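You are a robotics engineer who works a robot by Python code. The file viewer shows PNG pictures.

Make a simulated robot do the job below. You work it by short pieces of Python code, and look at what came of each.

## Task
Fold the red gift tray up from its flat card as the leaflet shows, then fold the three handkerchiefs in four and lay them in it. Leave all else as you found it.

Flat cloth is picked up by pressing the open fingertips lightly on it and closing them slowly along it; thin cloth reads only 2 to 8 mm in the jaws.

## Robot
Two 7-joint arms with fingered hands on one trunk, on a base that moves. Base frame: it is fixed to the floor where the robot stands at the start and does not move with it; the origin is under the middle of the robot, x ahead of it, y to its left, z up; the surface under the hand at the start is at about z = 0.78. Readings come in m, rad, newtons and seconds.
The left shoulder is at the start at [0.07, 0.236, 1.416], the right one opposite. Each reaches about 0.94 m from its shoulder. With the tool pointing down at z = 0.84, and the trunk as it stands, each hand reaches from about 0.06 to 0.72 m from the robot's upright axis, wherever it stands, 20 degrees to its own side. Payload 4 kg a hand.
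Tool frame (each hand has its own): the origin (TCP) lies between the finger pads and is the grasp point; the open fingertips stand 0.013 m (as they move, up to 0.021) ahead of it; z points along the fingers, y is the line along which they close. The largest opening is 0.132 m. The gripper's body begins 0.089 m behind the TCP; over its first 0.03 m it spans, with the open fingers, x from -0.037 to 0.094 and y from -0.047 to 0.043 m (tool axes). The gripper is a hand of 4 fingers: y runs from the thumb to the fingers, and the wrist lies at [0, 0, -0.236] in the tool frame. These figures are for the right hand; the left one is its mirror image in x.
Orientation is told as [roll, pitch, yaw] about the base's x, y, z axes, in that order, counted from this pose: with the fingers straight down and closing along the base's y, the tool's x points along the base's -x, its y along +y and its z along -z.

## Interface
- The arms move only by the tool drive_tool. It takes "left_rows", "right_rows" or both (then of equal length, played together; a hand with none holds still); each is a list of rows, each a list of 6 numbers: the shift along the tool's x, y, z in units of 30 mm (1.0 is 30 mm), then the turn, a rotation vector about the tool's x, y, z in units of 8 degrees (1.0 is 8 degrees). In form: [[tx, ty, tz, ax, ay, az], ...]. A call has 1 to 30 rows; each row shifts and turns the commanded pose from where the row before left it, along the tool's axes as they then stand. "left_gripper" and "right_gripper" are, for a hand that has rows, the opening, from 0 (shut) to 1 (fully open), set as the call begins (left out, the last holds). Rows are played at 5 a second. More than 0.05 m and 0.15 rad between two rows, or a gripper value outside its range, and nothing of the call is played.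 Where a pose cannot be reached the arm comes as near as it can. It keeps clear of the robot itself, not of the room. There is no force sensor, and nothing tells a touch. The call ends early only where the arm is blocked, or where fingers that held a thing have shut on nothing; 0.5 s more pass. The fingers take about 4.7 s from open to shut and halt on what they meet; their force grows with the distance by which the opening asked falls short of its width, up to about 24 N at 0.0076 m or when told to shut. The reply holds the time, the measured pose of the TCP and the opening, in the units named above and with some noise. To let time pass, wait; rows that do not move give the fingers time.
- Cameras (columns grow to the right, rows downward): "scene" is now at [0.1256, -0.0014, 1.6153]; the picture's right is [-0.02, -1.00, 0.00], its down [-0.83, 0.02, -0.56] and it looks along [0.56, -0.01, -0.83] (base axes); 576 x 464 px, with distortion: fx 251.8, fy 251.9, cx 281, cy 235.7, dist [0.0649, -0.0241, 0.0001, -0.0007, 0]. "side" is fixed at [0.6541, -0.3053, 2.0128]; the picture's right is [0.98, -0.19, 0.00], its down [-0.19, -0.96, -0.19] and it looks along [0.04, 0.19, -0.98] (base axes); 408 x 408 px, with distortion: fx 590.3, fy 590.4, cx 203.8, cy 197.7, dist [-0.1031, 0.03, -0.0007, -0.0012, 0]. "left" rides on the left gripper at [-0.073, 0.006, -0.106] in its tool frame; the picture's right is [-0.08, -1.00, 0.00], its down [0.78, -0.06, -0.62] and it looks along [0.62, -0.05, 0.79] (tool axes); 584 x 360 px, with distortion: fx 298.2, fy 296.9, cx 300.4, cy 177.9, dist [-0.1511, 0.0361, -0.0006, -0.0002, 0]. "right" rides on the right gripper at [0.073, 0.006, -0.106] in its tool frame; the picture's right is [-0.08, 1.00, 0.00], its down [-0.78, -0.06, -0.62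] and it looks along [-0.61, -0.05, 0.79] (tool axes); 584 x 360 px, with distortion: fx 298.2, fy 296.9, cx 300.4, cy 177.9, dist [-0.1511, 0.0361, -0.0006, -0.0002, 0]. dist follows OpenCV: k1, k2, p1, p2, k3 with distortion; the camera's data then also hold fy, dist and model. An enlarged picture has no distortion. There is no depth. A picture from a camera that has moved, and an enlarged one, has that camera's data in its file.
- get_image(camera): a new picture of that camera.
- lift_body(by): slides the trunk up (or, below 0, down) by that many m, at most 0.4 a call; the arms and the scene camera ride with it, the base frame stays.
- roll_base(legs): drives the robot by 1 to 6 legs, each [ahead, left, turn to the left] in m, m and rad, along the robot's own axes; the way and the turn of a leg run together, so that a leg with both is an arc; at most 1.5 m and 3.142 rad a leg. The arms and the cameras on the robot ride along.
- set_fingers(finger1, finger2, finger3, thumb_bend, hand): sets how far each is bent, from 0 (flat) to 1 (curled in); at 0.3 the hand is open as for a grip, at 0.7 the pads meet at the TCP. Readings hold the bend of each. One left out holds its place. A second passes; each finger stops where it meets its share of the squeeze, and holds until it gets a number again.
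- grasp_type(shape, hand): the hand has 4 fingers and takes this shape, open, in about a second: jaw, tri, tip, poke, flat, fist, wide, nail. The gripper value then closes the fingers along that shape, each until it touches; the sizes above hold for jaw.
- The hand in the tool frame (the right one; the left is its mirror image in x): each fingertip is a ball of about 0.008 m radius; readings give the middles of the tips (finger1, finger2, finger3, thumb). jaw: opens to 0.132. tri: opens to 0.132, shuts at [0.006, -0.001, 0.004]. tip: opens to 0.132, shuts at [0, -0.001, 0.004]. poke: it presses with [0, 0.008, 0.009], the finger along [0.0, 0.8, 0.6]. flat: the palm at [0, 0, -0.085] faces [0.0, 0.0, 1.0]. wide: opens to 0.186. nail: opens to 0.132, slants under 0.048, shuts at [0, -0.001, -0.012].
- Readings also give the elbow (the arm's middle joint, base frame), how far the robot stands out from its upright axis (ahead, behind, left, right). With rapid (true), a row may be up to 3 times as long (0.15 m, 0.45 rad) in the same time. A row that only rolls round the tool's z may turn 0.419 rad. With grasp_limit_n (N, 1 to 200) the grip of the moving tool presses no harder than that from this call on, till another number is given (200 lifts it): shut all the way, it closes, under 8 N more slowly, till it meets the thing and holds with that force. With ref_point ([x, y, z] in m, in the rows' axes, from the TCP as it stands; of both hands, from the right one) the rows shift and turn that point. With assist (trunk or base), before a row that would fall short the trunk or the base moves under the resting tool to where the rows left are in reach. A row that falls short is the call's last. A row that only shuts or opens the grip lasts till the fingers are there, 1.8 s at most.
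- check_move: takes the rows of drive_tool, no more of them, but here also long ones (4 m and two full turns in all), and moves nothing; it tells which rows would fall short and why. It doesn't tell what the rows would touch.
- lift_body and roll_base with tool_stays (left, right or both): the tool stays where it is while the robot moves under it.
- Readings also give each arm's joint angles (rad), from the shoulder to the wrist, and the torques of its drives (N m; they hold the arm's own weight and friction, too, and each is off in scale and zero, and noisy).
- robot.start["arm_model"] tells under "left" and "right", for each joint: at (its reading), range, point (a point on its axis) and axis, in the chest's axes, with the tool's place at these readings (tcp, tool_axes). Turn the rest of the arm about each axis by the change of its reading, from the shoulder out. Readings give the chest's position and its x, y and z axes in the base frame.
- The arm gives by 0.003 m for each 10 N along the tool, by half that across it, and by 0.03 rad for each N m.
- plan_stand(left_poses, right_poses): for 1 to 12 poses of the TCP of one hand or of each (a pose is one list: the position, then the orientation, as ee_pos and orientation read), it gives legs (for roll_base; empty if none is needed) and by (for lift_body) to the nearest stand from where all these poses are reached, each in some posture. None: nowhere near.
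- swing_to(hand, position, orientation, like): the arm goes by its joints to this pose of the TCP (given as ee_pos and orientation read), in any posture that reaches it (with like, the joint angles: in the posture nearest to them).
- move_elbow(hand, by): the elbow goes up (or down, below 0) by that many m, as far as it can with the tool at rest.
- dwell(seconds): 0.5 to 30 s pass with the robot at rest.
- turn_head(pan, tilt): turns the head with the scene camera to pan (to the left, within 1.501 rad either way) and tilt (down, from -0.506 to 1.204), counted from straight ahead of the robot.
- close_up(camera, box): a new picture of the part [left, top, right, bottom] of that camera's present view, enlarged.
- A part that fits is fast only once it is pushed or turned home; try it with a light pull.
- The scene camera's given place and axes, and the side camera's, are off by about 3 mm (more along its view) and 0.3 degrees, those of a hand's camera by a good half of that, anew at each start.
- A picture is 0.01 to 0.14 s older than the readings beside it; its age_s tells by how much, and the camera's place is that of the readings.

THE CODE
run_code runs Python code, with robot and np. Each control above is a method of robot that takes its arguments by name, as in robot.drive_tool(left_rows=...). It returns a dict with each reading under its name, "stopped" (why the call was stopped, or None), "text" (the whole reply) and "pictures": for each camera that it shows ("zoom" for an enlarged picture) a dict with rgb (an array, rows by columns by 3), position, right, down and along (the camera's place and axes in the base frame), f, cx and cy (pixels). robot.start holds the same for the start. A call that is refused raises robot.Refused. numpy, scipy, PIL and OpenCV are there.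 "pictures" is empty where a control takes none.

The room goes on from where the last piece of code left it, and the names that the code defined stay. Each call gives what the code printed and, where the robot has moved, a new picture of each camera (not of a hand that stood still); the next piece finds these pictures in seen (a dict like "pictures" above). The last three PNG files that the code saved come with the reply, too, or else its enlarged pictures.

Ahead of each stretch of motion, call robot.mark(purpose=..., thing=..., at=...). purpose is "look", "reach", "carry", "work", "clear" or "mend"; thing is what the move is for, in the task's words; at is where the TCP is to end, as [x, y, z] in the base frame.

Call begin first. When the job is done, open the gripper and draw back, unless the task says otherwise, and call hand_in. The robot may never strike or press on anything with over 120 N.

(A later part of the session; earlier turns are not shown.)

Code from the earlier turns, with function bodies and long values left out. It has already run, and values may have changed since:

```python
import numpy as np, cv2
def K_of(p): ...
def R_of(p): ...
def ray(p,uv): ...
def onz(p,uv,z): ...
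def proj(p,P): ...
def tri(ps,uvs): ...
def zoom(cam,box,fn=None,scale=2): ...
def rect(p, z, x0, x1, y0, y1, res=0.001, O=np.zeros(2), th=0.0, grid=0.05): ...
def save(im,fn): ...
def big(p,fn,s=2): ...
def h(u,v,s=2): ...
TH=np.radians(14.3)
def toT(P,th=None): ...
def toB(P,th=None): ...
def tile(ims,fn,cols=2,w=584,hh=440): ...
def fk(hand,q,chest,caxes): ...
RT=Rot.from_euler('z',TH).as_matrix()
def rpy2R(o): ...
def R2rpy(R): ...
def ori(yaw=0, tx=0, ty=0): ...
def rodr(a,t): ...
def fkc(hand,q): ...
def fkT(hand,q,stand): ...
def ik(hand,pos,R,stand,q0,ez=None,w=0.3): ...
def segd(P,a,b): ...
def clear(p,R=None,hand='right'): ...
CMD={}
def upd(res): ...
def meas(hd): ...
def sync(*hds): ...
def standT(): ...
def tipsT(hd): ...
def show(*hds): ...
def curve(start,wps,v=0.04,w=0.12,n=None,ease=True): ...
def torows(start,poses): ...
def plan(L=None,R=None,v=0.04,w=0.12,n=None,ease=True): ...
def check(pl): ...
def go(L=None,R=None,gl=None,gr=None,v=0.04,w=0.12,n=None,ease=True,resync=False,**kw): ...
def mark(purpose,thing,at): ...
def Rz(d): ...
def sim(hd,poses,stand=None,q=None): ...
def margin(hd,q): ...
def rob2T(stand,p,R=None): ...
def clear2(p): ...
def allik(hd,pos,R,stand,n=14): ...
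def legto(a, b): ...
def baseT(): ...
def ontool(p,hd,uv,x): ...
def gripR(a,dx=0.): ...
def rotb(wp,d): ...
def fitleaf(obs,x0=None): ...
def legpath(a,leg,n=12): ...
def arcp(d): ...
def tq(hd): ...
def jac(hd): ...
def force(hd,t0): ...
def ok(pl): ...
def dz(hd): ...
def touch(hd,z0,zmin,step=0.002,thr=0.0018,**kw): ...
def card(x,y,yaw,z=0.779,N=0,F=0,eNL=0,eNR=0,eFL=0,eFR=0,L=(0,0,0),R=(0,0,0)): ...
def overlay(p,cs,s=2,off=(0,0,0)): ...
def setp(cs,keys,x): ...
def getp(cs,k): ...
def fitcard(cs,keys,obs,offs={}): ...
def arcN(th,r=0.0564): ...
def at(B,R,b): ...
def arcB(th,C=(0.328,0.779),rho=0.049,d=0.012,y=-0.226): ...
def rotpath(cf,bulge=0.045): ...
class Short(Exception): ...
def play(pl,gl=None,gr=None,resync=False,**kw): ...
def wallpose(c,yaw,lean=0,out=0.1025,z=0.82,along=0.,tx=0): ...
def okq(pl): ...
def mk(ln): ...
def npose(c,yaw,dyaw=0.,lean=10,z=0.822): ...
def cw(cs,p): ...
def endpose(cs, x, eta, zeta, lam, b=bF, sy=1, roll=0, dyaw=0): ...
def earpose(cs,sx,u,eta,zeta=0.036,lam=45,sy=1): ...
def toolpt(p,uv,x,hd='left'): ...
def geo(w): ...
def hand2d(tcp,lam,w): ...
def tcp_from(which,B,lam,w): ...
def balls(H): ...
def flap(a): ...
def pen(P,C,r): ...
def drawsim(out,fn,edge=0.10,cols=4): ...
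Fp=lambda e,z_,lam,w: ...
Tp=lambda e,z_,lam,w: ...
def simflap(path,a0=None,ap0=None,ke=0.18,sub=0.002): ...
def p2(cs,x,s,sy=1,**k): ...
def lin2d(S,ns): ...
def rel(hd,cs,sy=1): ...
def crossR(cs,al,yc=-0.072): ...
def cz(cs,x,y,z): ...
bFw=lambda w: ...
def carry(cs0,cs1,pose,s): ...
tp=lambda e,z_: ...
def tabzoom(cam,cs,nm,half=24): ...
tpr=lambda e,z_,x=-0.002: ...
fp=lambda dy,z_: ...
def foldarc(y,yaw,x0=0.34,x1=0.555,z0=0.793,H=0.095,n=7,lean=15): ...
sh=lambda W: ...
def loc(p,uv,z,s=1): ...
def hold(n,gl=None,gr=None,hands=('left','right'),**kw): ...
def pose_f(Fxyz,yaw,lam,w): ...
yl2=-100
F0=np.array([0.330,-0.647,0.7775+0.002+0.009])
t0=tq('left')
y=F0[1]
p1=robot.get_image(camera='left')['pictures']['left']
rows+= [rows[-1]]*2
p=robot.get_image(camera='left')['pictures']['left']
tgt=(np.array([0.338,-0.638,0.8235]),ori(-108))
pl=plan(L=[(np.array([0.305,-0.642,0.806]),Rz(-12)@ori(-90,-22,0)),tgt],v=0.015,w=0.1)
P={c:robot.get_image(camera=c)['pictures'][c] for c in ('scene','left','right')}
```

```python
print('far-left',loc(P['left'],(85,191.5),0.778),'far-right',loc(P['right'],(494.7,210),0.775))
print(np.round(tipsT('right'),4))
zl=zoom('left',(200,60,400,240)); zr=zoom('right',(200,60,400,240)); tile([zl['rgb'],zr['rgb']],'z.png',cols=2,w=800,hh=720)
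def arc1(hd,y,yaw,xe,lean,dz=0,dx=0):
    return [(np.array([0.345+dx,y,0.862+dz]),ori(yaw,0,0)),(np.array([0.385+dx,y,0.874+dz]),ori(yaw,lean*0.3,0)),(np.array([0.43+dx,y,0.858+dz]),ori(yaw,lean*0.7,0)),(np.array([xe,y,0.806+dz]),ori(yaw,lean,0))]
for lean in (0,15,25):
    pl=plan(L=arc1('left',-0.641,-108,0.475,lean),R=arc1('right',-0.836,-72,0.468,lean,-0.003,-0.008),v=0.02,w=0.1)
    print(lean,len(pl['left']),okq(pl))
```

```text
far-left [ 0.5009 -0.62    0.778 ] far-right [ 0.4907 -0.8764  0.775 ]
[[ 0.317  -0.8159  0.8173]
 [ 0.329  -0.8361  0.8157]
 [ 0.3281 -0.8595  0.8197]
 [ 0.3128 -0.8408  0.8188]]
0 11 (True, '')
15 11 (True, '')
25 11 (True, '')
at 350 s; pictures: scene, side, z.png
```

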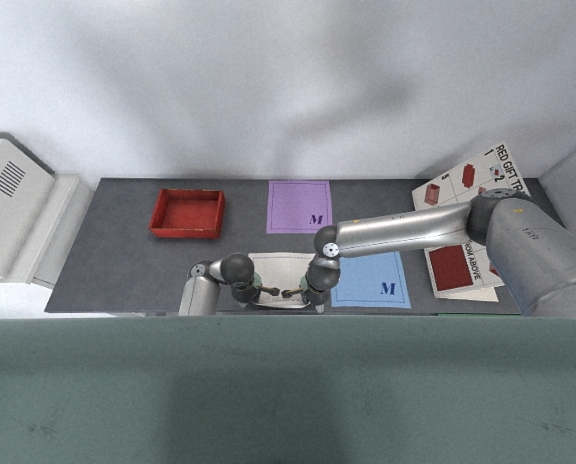

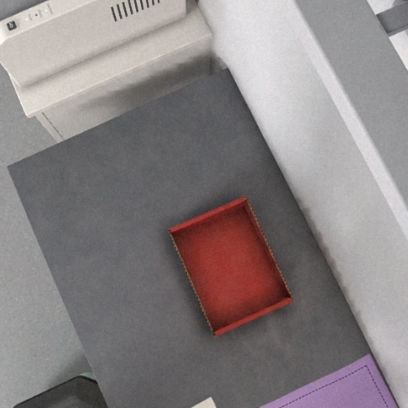

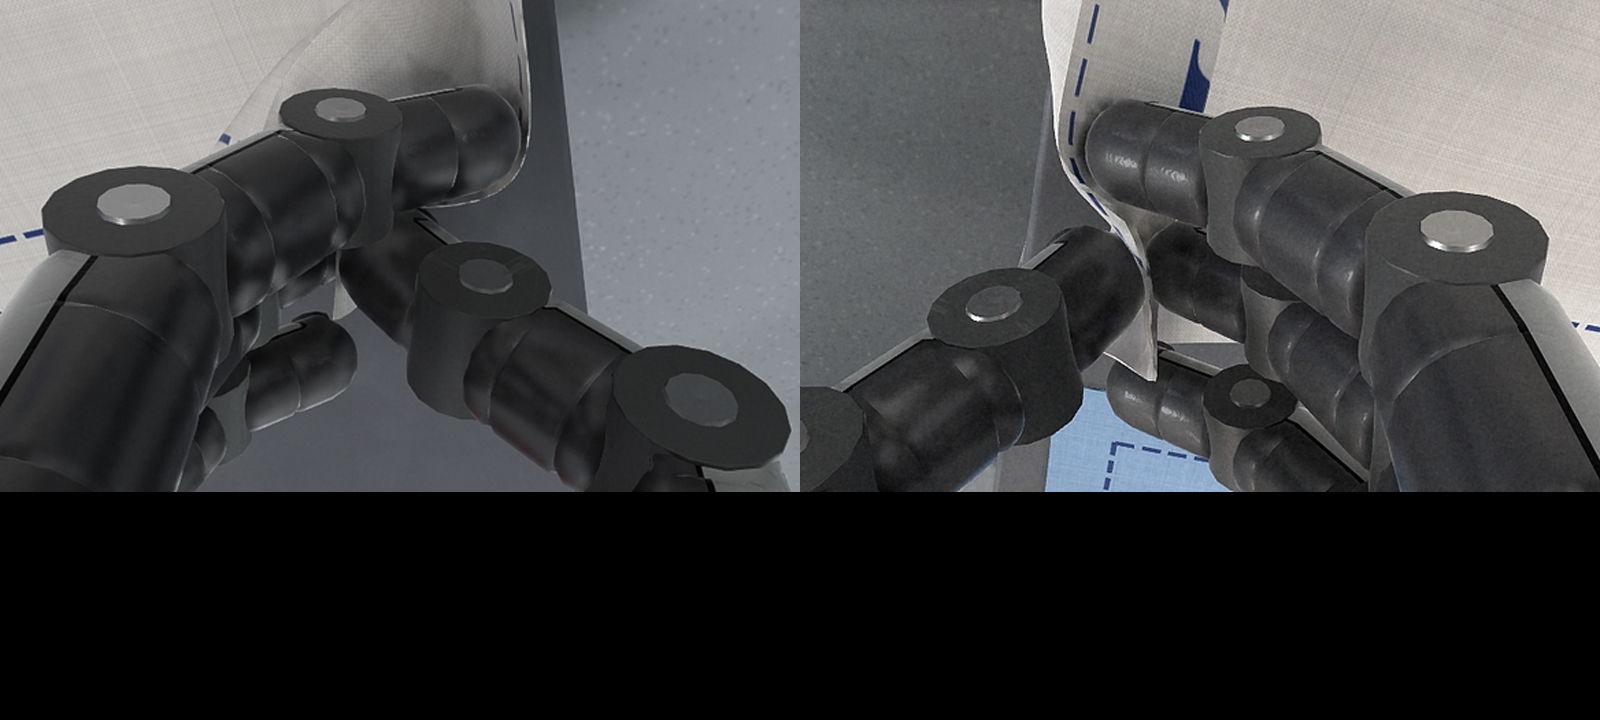

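```python
def arcA(y0,y1,yaw,lean,dz=0,dx=0):
    return [(np.array([0.345+dx,y0,0.862+dz]),ori(yaw,0,0)),(np.array([0.385+dx,(y0+y1)/2,0.875+dz]),ori(yaw,lean*0.3,0)),(np.array([0.43+dx,y1,0.858+dz]),ori(yaw,lean*0.7,0)),(np.array([0.462+dx,y1,0.826+dz]),ori(yaw,lean,0))]
pl=plan(L=arcA(-0.641,-0.646,-108,20),R=arcA(-0.836,-0.840,-72,20,-0.003,-0.005),v=0.015,w=0.1)
print(len(pl['left']),okq(pl))
mark('work','white handkerchief',pl['left'][-1][0])
play(pl)
show(); print(np.round(tipsT('left'),4)); print(np.round(tipsT('right'),4))
def look(x0=0.25,x1=0.65,y0=-1.0,y1=-0.55,cams=('left','right')):
    global P
    P={c:robot.get_image(camera=c)['pictures'][c] for c in ('scene',)+tuple(cams)}
    tile([P[c]['rgb'] for c in cams],'h.png',cols=len(cams),w=876,hh=540)
    save(rect(P['scene'],0.776,x0,x1,y0,y1,res=0.0005,th=TH),'r.png')
look()
```

```text
13 (True, '')
t 354.4 stopped None stand [ 0.032 -0.741  1.417  0.009]
left T [ 0.4621 -0.6468  0.8255] d [ 0.1 -0.8 -0.5] dR [ 0.2 -0.1 -0. ] z [-0.34  0.   -0.94] y [ 0.89 -0.31 -0.32] w 0.0 jaw
   q [ 0.19 -0.14 -0.2   1.34 -0.08 -1.89  0.  ] tq [ 8.8  -3.65 -0.8  11.6  -0.07 -0.05 -0.18] elb [ 0.19 -0.56  1.09]
right T [ 0.4581 -0.8399  0.8232] d [1.1 0.1 0.2] dR [ 0.1 -0.2 -0.2] z [-0.34  0.   -0.94] y [ 0.9   0.31 -0.32] w 0.0041 jaw
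   q [ 1.16  0.24 -1.89  1.16 -1.23  0.07  2.2 ] tq [18.99 -0.87  5.66  1.08 -0.5   0.19 -0.01] elb [ 0.41 -1.03  1.27]
[[ 0.447  -0.6665  0.8299]
 [ 0.4698 -0.6508  0.8126]
 [ 0.4795 -0.6289  0.8172]
 [ 0.4628 -0.6468  0.8245]]
[[ 0.4451 -0.8202  0.8245]
 [ 0.4565 -0.8402  0.8188]
 [ 0.4584 -0.8638  0.8205]
 [ 0.4419 -0.8451  0.8266]]
at 355 s; pictures: scene, right, left, side, h.png, r.png
```

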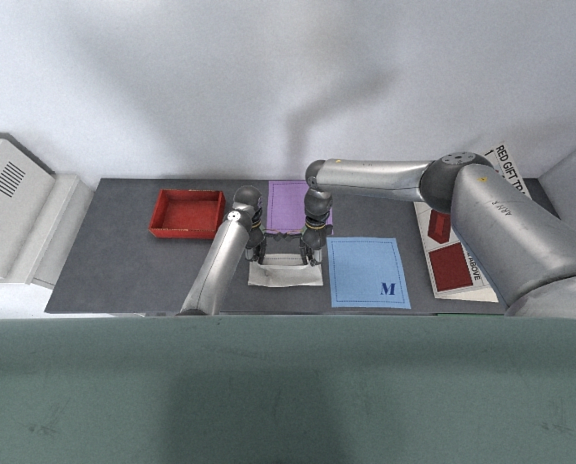

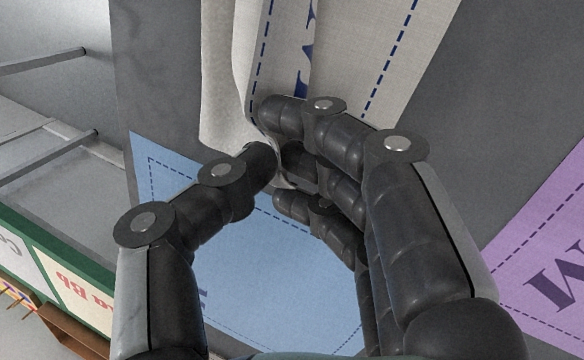

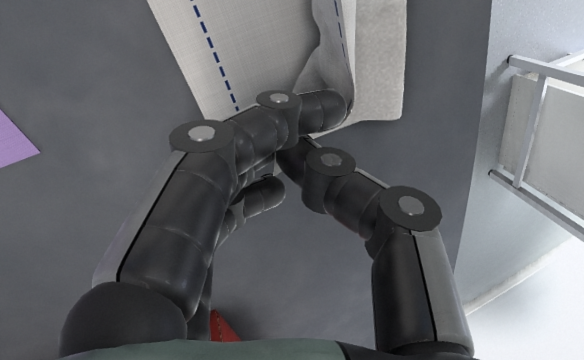

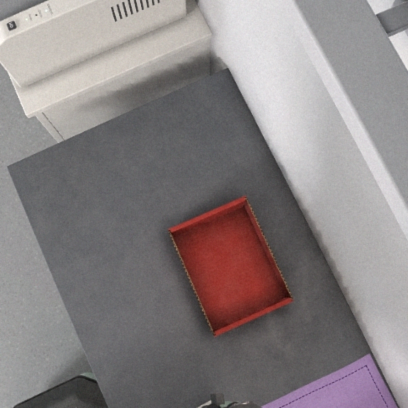

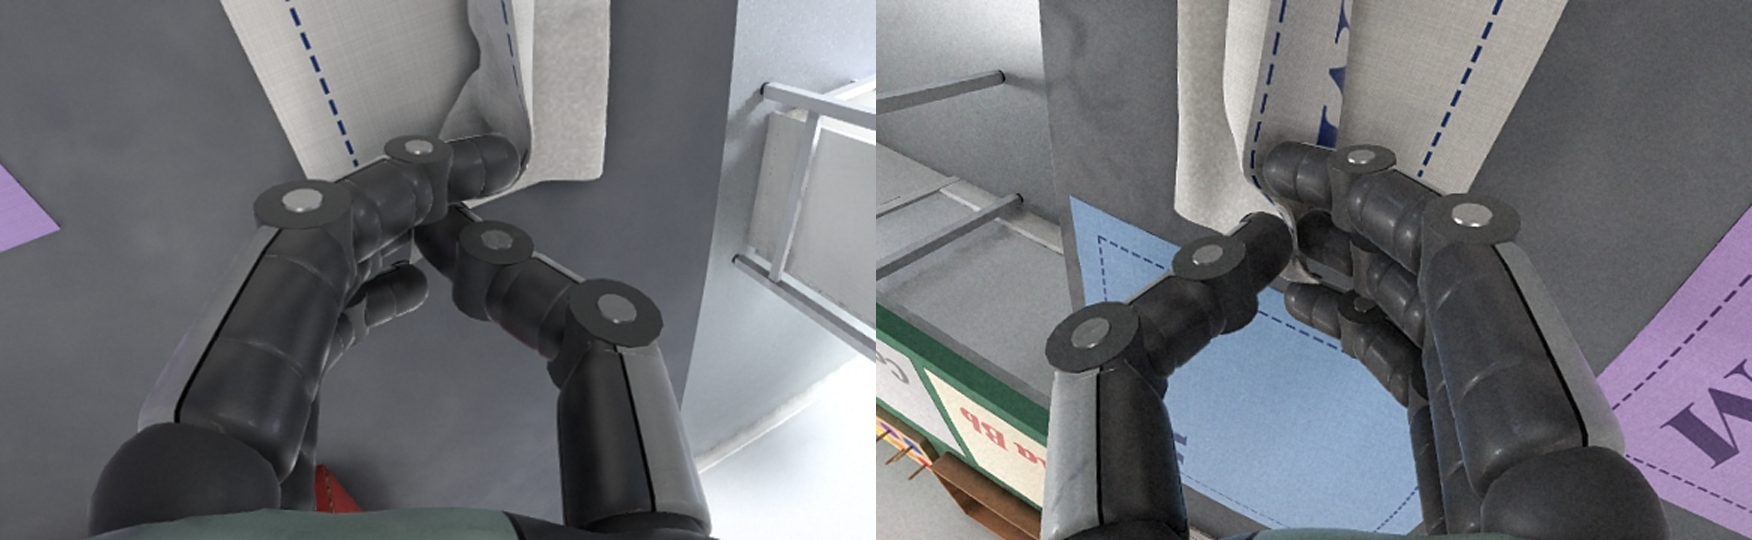

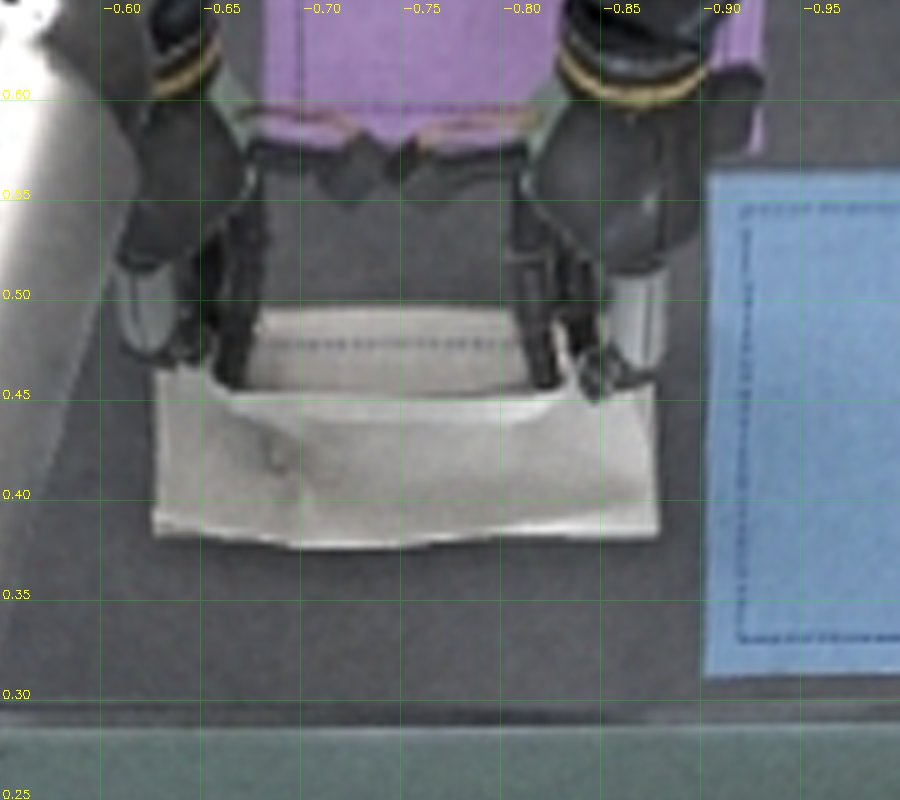

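```python
L1=(np.array([0.471,-0.646,0.811]),ori(-108,20,0)); R1=(np.array([0.465,-0.841,0.806]),ori(-72,20,0))
mark('work','white handkerchief',L1[0])
go(L=[L1],R=[R1],n=2,ease=False)
mark('clear','white handkerchief',L1[0]+[0.02,0.02,0.07])
pl={}
for hd,(p0,R_),sg in (('left',L1,1),('right',R1,-1)):
    yaw=-108 if hd=='left' else -72
    a=[(p0+np.array([0.0012*i,0,0.0008*i]),R_) for i in range(1,8)]
    b=curve(a[-1],[(p0+np.array([0.022,0.003*sg,0.03]),ori(yaw,15,0)),(p0+np.array([0.02,0.025*sg,0.075]),ori(yaw-12*sg,5,0))],v=0.015,w=0.1)
    pl[hd]=a+b
print(len(pl['left']),len(pl['right']))
play(pl,gl=0.05/0.132,gr=0.05/0.132)
show(); look()
```

```text
14 14
t 358.7 stopped None stand [ 0.032 -0.741  1.416  0.009]
left T [ 0.492  -0.6213  0.8854] d [ 1.  -0.3 -0.6] dR [-0.1  0.   0.2] z [-0.09 -0.   -1.  ] y [ 0.86 -0.5  -0.07] w 0.0502 jaw
   q [ 0.1  -0.07 -0.23  1.67 -0.06 -1.87 -0.22] tq [ 8.1  -3.44 -0.57 11.07  0.06  0.   -0.04] elb [ 0.16 -0.53  1.08]
right T [ 0.4861 -0.8668  0.8817] d [ 1.1 -0.8  0.7] dR [ 0.1 -0.1 -0.1] z [-0.09  0.   -1.  ] y [ 0.86  0.5  -0.07] w 0.049 jaw
   q [ 1.3   0.46 -1.89  1.58 -1.16 -0.18  2.17] tq [18.42 -0.53  7.7   1.09 -0.06  0.15 -0.03] elb [ 0.41 -1.1   1.32]
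at 359 s; pictures: scene, right, left, side, h.png, r.png
```

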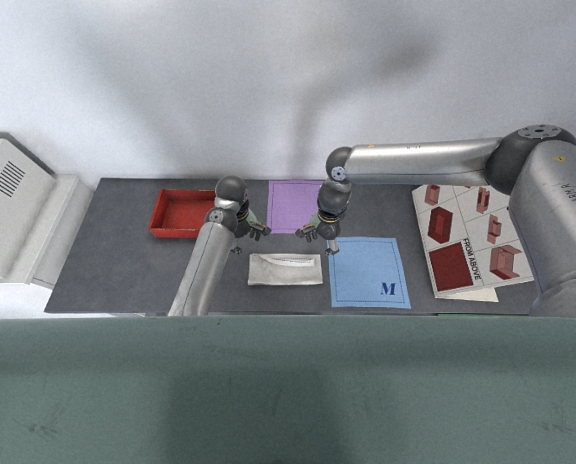

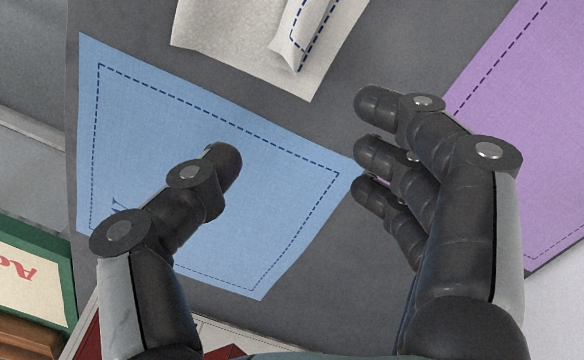

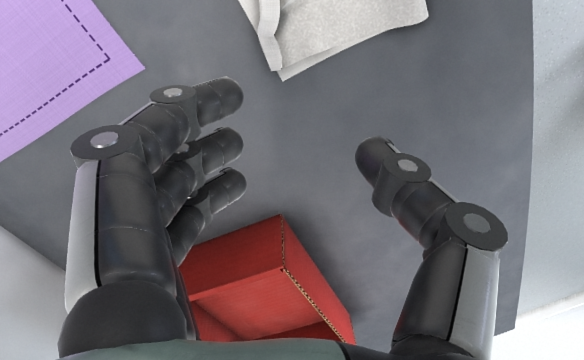

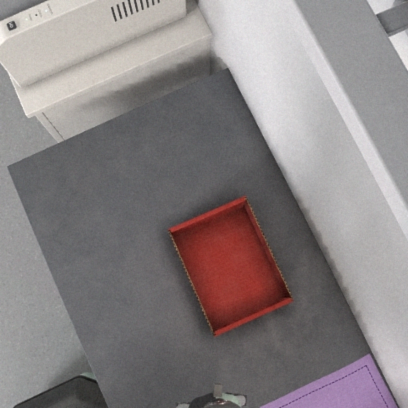

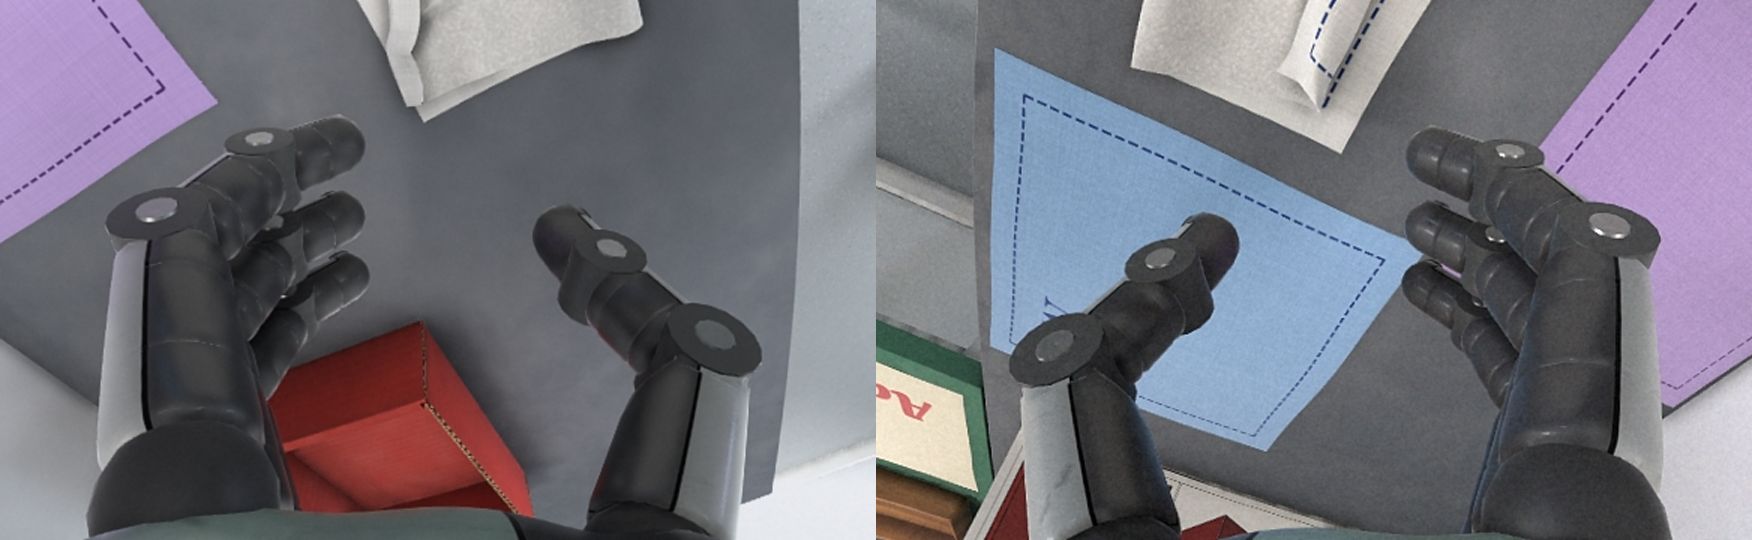

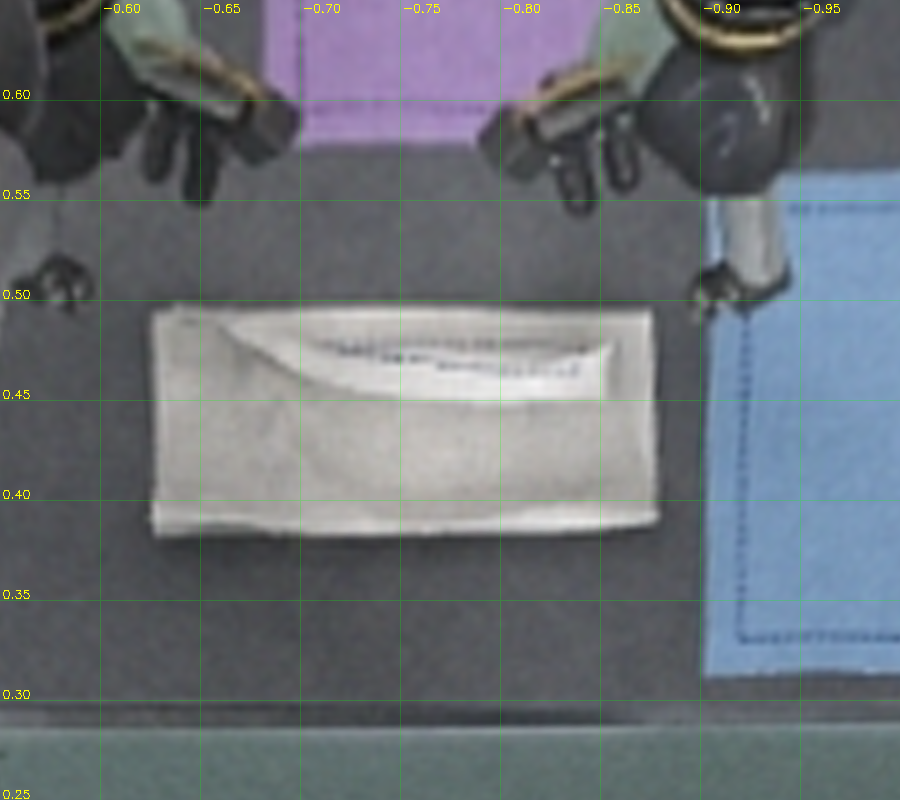

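```python
z=zoom('scene',(235,235,335,305),'z.png',2)
zl=zoom('left',(220,0,440,110)); zr=zoom('right',(160,0,380,110)); tile([zl['rgb'],zr['rgb']],'z2.png',cols=2,w=880,hh=440)
```

```text
at 359 s; pictures: z.png, z2.png
```

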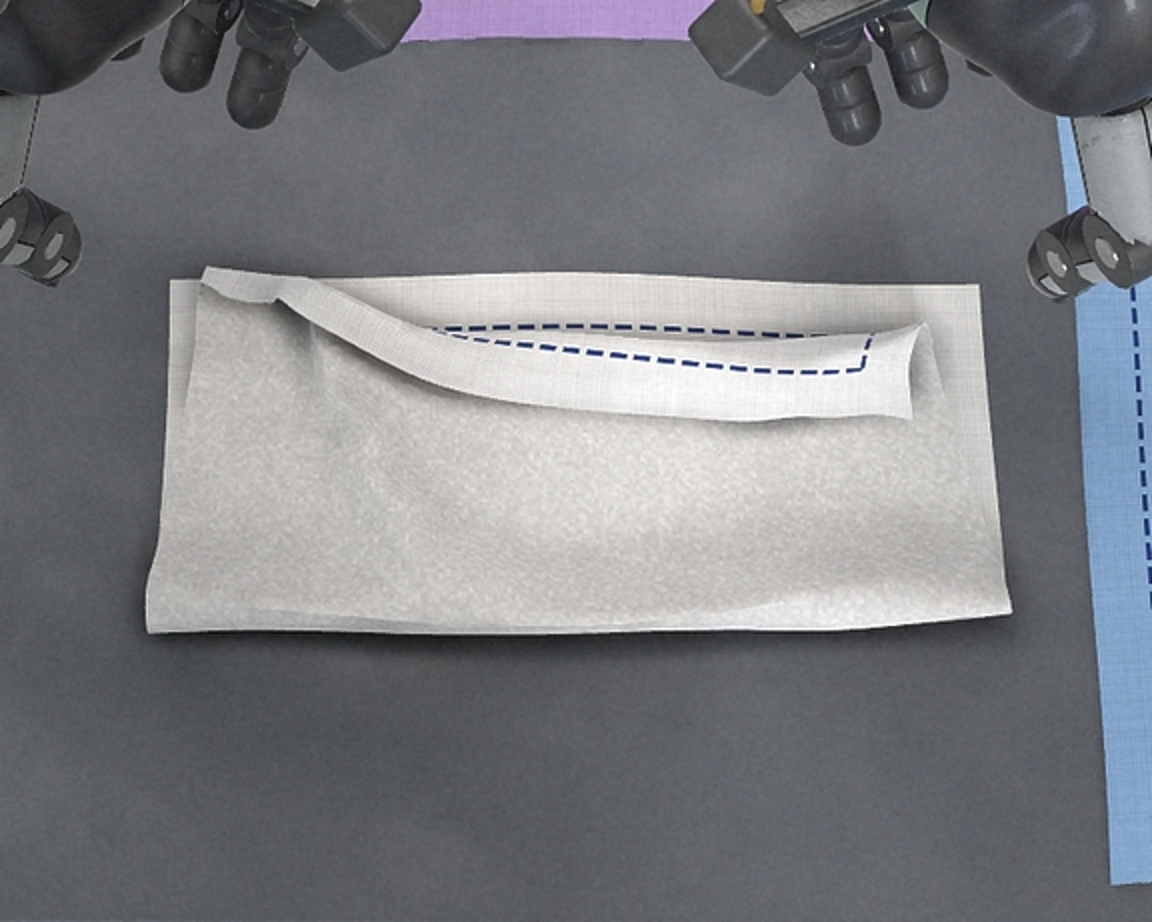

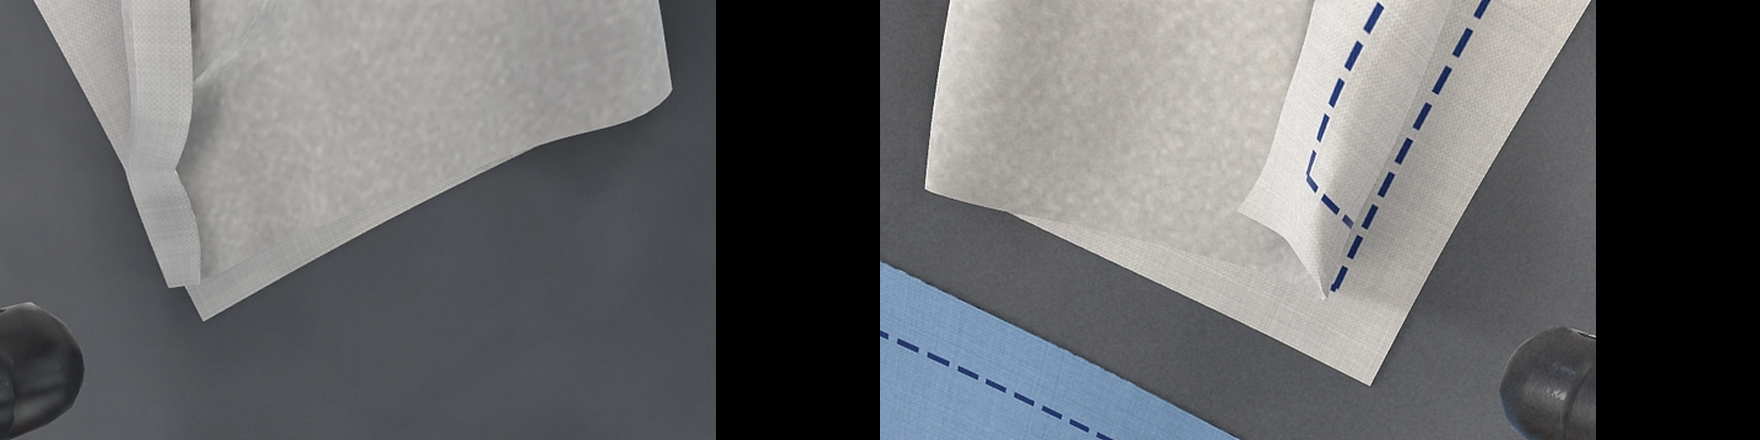

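```python
print(z['rgb'].shape,zl['rgb'].shape,zr['rgb'].shape)
sl=min(880/zl['rgb'].shape[1],440/zl['rgb'].shape[0]); print(sl)
def T3(ps,uvs):
    X,e=tri(ps,uvs); return np.round(RT.T@X,4),np.round(np.array(e)*1000,1)
print('cuff corner R',T3([z,zr],[h(912,418,s=2),h(359,212,s=sl)]))
print('cuff fold R',T3([z,zr],[h(924,323,s=2),h(447,297,s=sl)]))
print('dash corner R',T3([z,zr],[h(862,369,s=2),h(429,177,s=sl)]))
print('bottom far R',T3([z,zr],[h(979,285,s=2),h(490,385,s=sl)]))
print('fold R',T3([z,zr],[h(1012,612,s=2),h(45,189,s=sl)]))
print('bottom far L',T3([z,zl],[h(170,281,s=2),h(204,321,s=sl)]))
print('cuff corner L',T3([z,zl],[h(201,283,s=2),h(201,284,s=sl)]))
print('cuff kink L',T3([z,zl],[h(277,299,s=2),h(177,170,s=sl)]))
print('cuff fold L',T3([z,zl],[h(206,267,s=2),h(169,287,s=sl)]))
print('fold L',T3([z,zl],[h(148,632,s=2),h(672,92,s=sl)]))
```

```text
(461, 576, 3) (359, 584, 3) (359, 584, 3)
1.2256267409470751
cuff corner R (array([ 0.4464, -0.8548,  0.7832]), array([1.7, 1.7]))
cuff fold R (array([ 0.4703, -0.8574,  0.8004]), array([1.7, 1.7]))
dash corner R (array([ 0.4577, -0.8394,  0.7941]), array([1.8, 1.8]))
bottom far R (array([ 0.4887, -0.8764,  0.7856]), array([1.1, 1.1]))
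fold R (array([ 0.385 , -0.879 ,  0.7901]), array([1.4, 1.4]))
bottom far L (array([ 0.4958, -0.6242,  0.7705]), array([2.7, 2.7]))
cuff corner L (array([ 0.4917, -0.6347,  0.7784]), array([2.8, 2.8]))
cuff kink L (array([ 0.4859, -0.6583,  0.7778]), array([2.6, 2.6]))
cuff fold L (array([ 0.4998, -0.6355,  0.7716]), array([2.5, 2.5]))
fold L (array([ 0.3819, -0.6249,  0.7773]), array([3.2, 3.2]))
at 359 s; pictures: none, as the robot has not moved
```

```python
Lh=(np.array([0.44,-0.60,0.87]),ori(-180))
Rs=(np.array([0.440,-0.808,0.7915]),ori(-90,-4,0))
pl=plan(L=[Lh],R=[(np.array([0.452,-0.822,0.84]),ori(-80,0,0)),(Rs[0]+[0,0,0.012],Rs[1]),Rs],v=0.02,w=0.12)
print(len(pl['left']),okq(pl))
for hd in pl:
    o=sim(hd,pl[hd]); print(hd,np.round(o[-1][0],2),o[-1][1:3])
```

```text
10 (True, '')
left [-0.1  -0.09 -0.1   1.84 -0.49 -1.78 -1.01] (np.float64(1.7560495162191313e-08), np.float64(1.0451918311159053e-07))
right [ 1.05  0.34 -1.9   1.52 -1.   -0.53  2.71] (np.float64(1.7354080819454362e-08), np.float64(2.7065361038807887e-08))
at 359 s; pictures: scene, side
```

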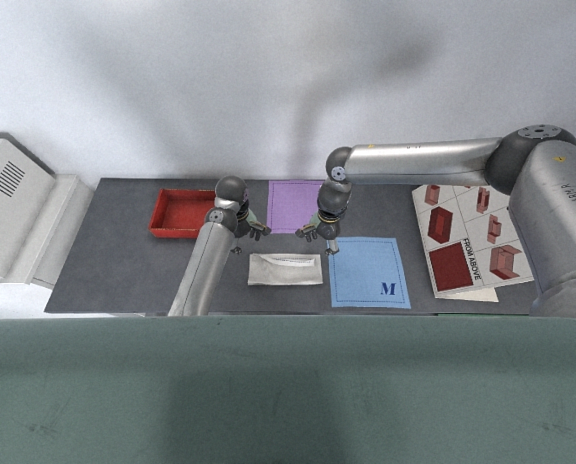

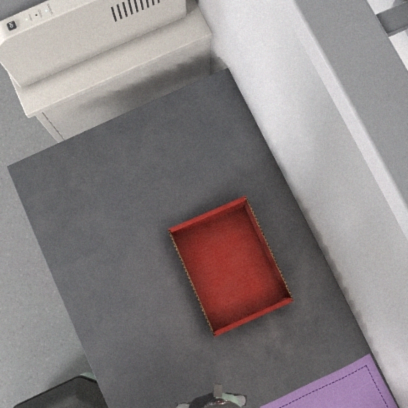

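```python
mark('mend','white handkerchief',Rs[0])
play(pl,gr=0.015/0.132,gl=0.05/0.132)
show(); print(np.round(tipsT('right'),4))
look(cams=('right','left'))
```

```text
t 361.0 stopped None stand [ 0.031 -0.741  1.416  0.009]
left T [ 0.4397 -0.5998  0.8697] d [-0.3  0.2 -0.3] dR [-0.   0.1  0.1] z [-0. -0. -1.] y [ 0. -1.  0.] w 0.0502 jaw
   q [-0.1  -0.09 -0.1   1.85 -0.48 -1.78 -1.01] tq [ 5.05 -3.26 -0.66 11.28 -0.06  0.12 -0.15] elb [ 0.09 -0.54  1.07]
right T [ 0.4406 -0.8084  0.7922] d [ 0.6 -0.4  0.7] dR [-0.3 -0.   0.1] z [ 0.07 -0.   -1.  ] y [1.   0.   0.07] w 0.0151 jaw
   q [ 1.05  0.33 -1.89  1.52 -1.02 -0.53  2.71] tq [15.44 -0.47  6.02  2.48  0.16 -0.1  -0.02] elb [ 0.39 -1.06  1.24]
[[ 0.456  -0.7855  0.7878]
 [ 0.4562 -0.8082  0.7884]
 [ 0.455  -0.8315  0.7889]
 [ 0.4236 -0.8082  0.7883]]
at 361 s; pictures: scene, right, left, side, h.png, r.png
```

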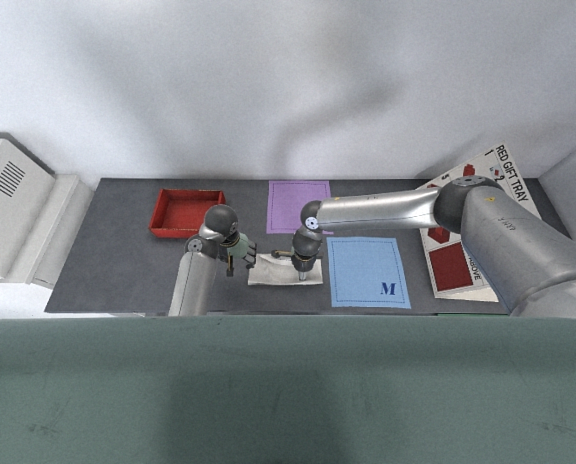

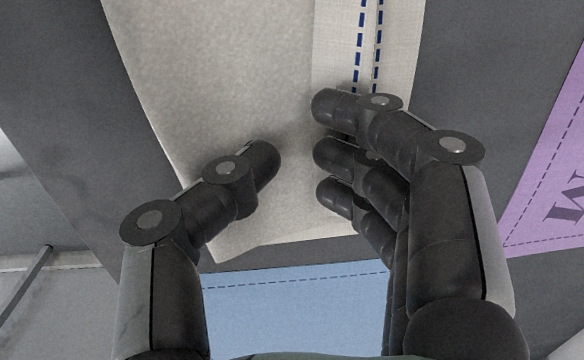

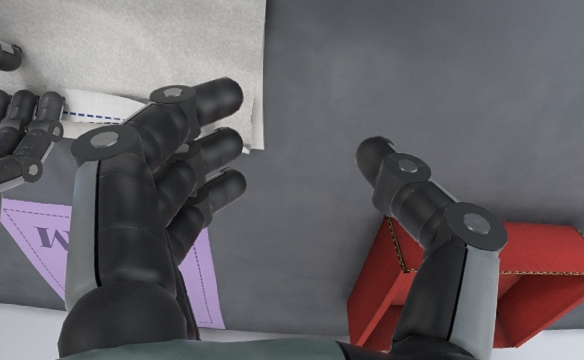

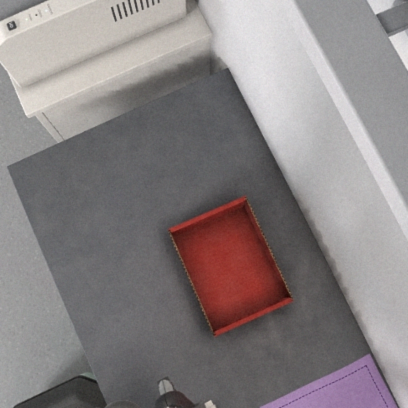

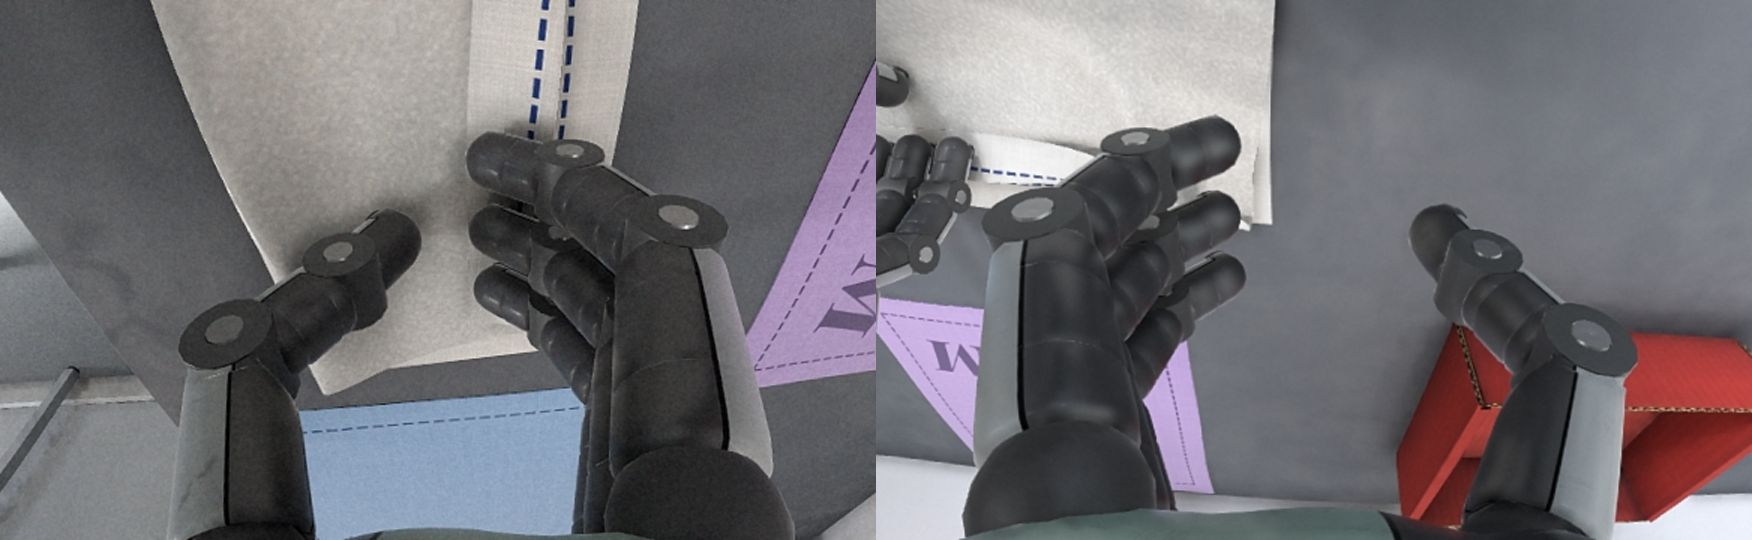

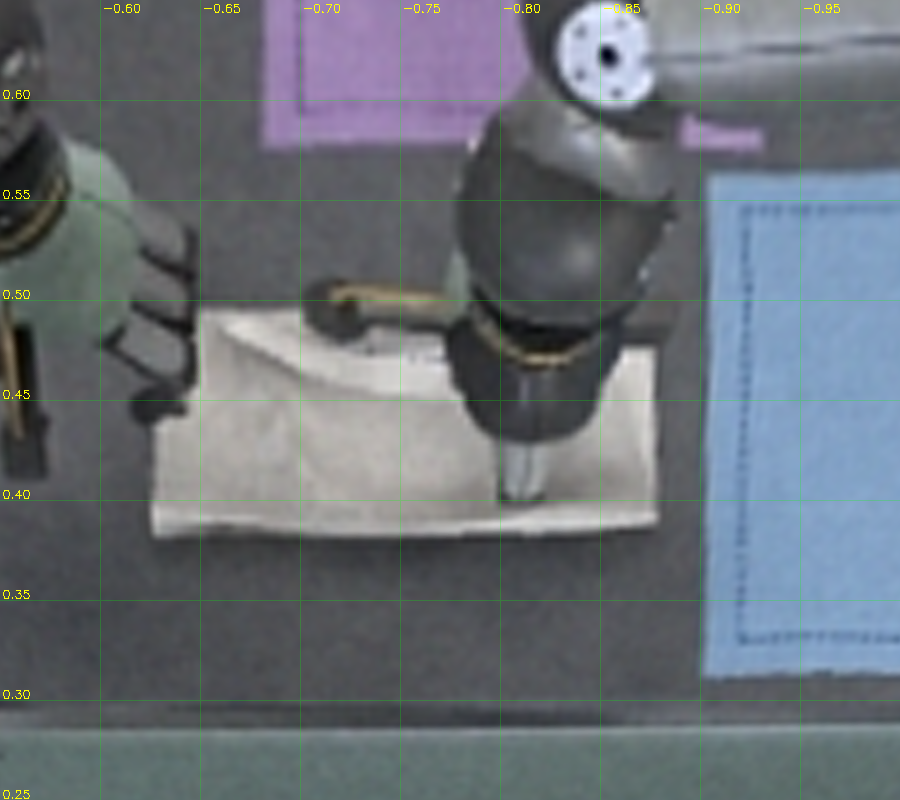

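```python
show('right')
t0=tq('right')
rows=[]
N=13
for i in range(1,N+1):
    u=i/N
    rows.append((np.array([0.440+0.035*u,-0.808,0.7908-0.0006*u]),ori(-90,-4+2.5*u,0)))
mark('mend','white handkerchief',rows[-1][0])
play({'right':rows},gr=0.085/0.132)
show('right'); print(np.round(tipsT('right'),4),force('right',t0))
look(cams=('right','left'))
```

```text
t 361.0 stopped None stand [ 0.031 -0.741  1.416  0.009]
right T [ 0.4406 -0.8084  0.7922] d [ 0.6 -0.4  0.7] dR [-0.3 -0.   0.1] z [ 0.07 -0.   -1.  ] y [1.   0.   0.07] w 0.0151 jaw
   q [ 1.05  0.33 -1.89  1.52 -1.02 -0.53  2.71] tq [15.44 -0.47  6.02  2.48  0.16 -0.1  -0.02] elb [ 0.39 -1.06  1.24]
t 363.9 stopped None stand [ 0.031 -0.741  1.416  0.009]
right T [ 0.4764 -0.8084  0.7913] d [ 1.4 -0.4  1.1] dR [-0.1 -0.1  0.1] z [ 0.03 -0.   -1.  ] y [1.   0.   0.03] w 0.0838 jaw
   q [ 1.07  0.29 -1.86  1.38 -1.03 -0.42  2.62] tq [16.86 -0.91  5.98  1.99  0.28 -0.35  0.03] elb [ 0.39 -1.05  1.24]
[[ 0.5262 -0.7855  0.7864]
 [ 0.5269 -0.8081  0.7858]
 [ 0.5271 -0.8302  0.7867]
 [ 0.4269 -0.8083  0.7861]] [-1.1658  0.0187 -0.9797]
at 364 s; pictures: scene, right, side, h.png, r.png
```

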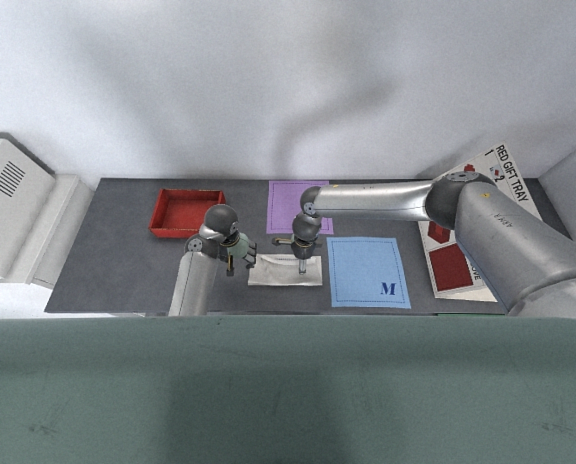

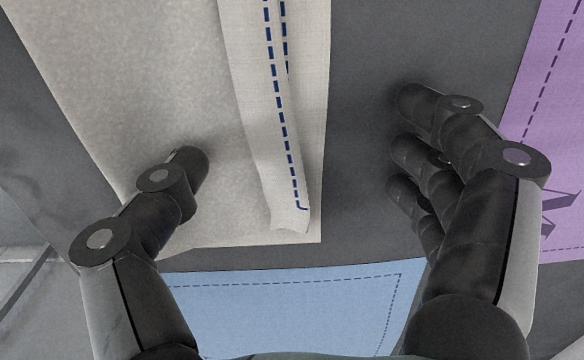

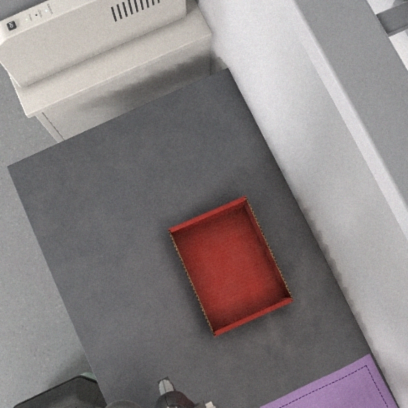

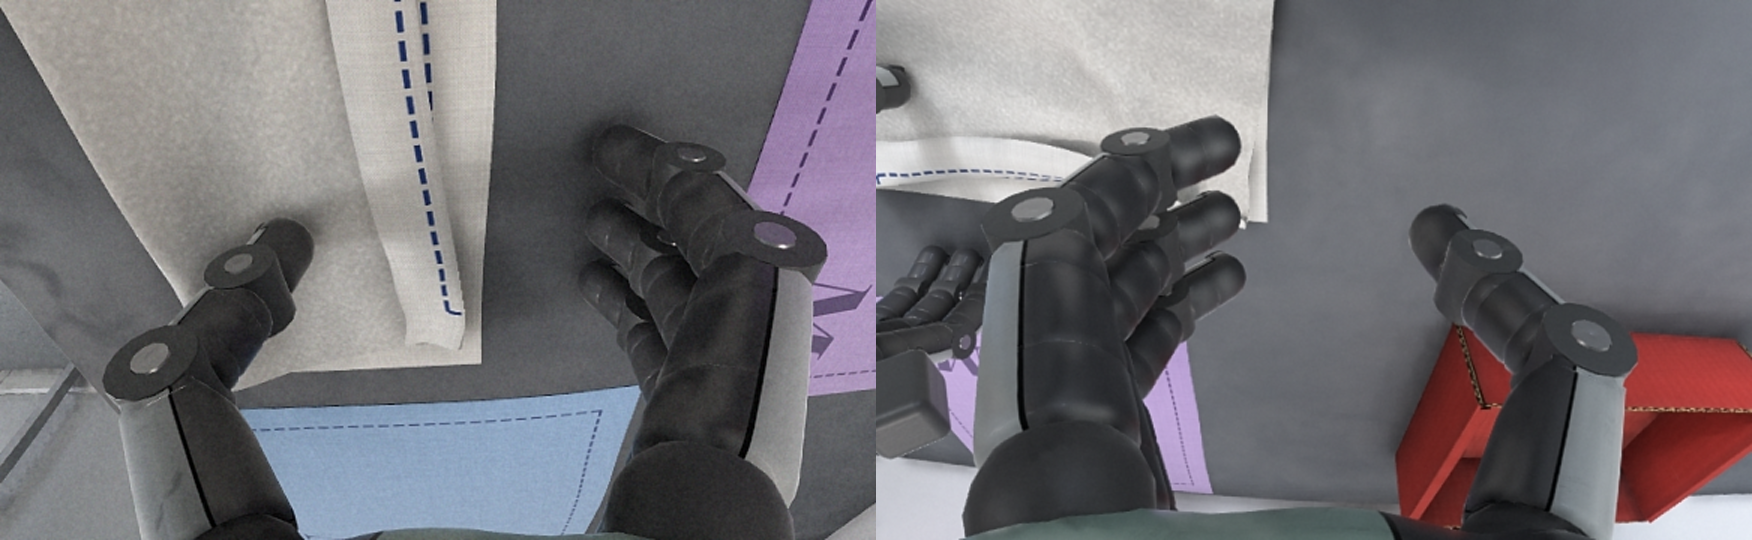

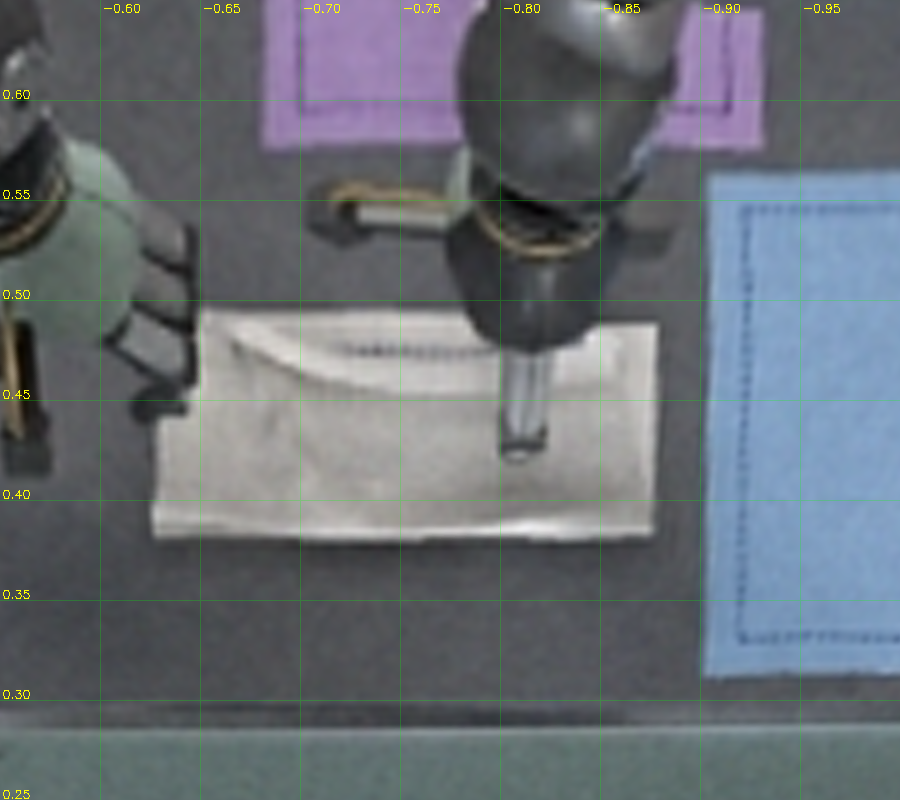

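```python
zr=zoom('right',(220,160,350,260),'z1.png',2)
zl=zoom('left',(0,50,200,170),'z2.png',2)
z=zoom('scene',(235,235,335,305),'z.png',2)
```

```text
at 364 s; pictures: z1.png, z2.png, z.png
```

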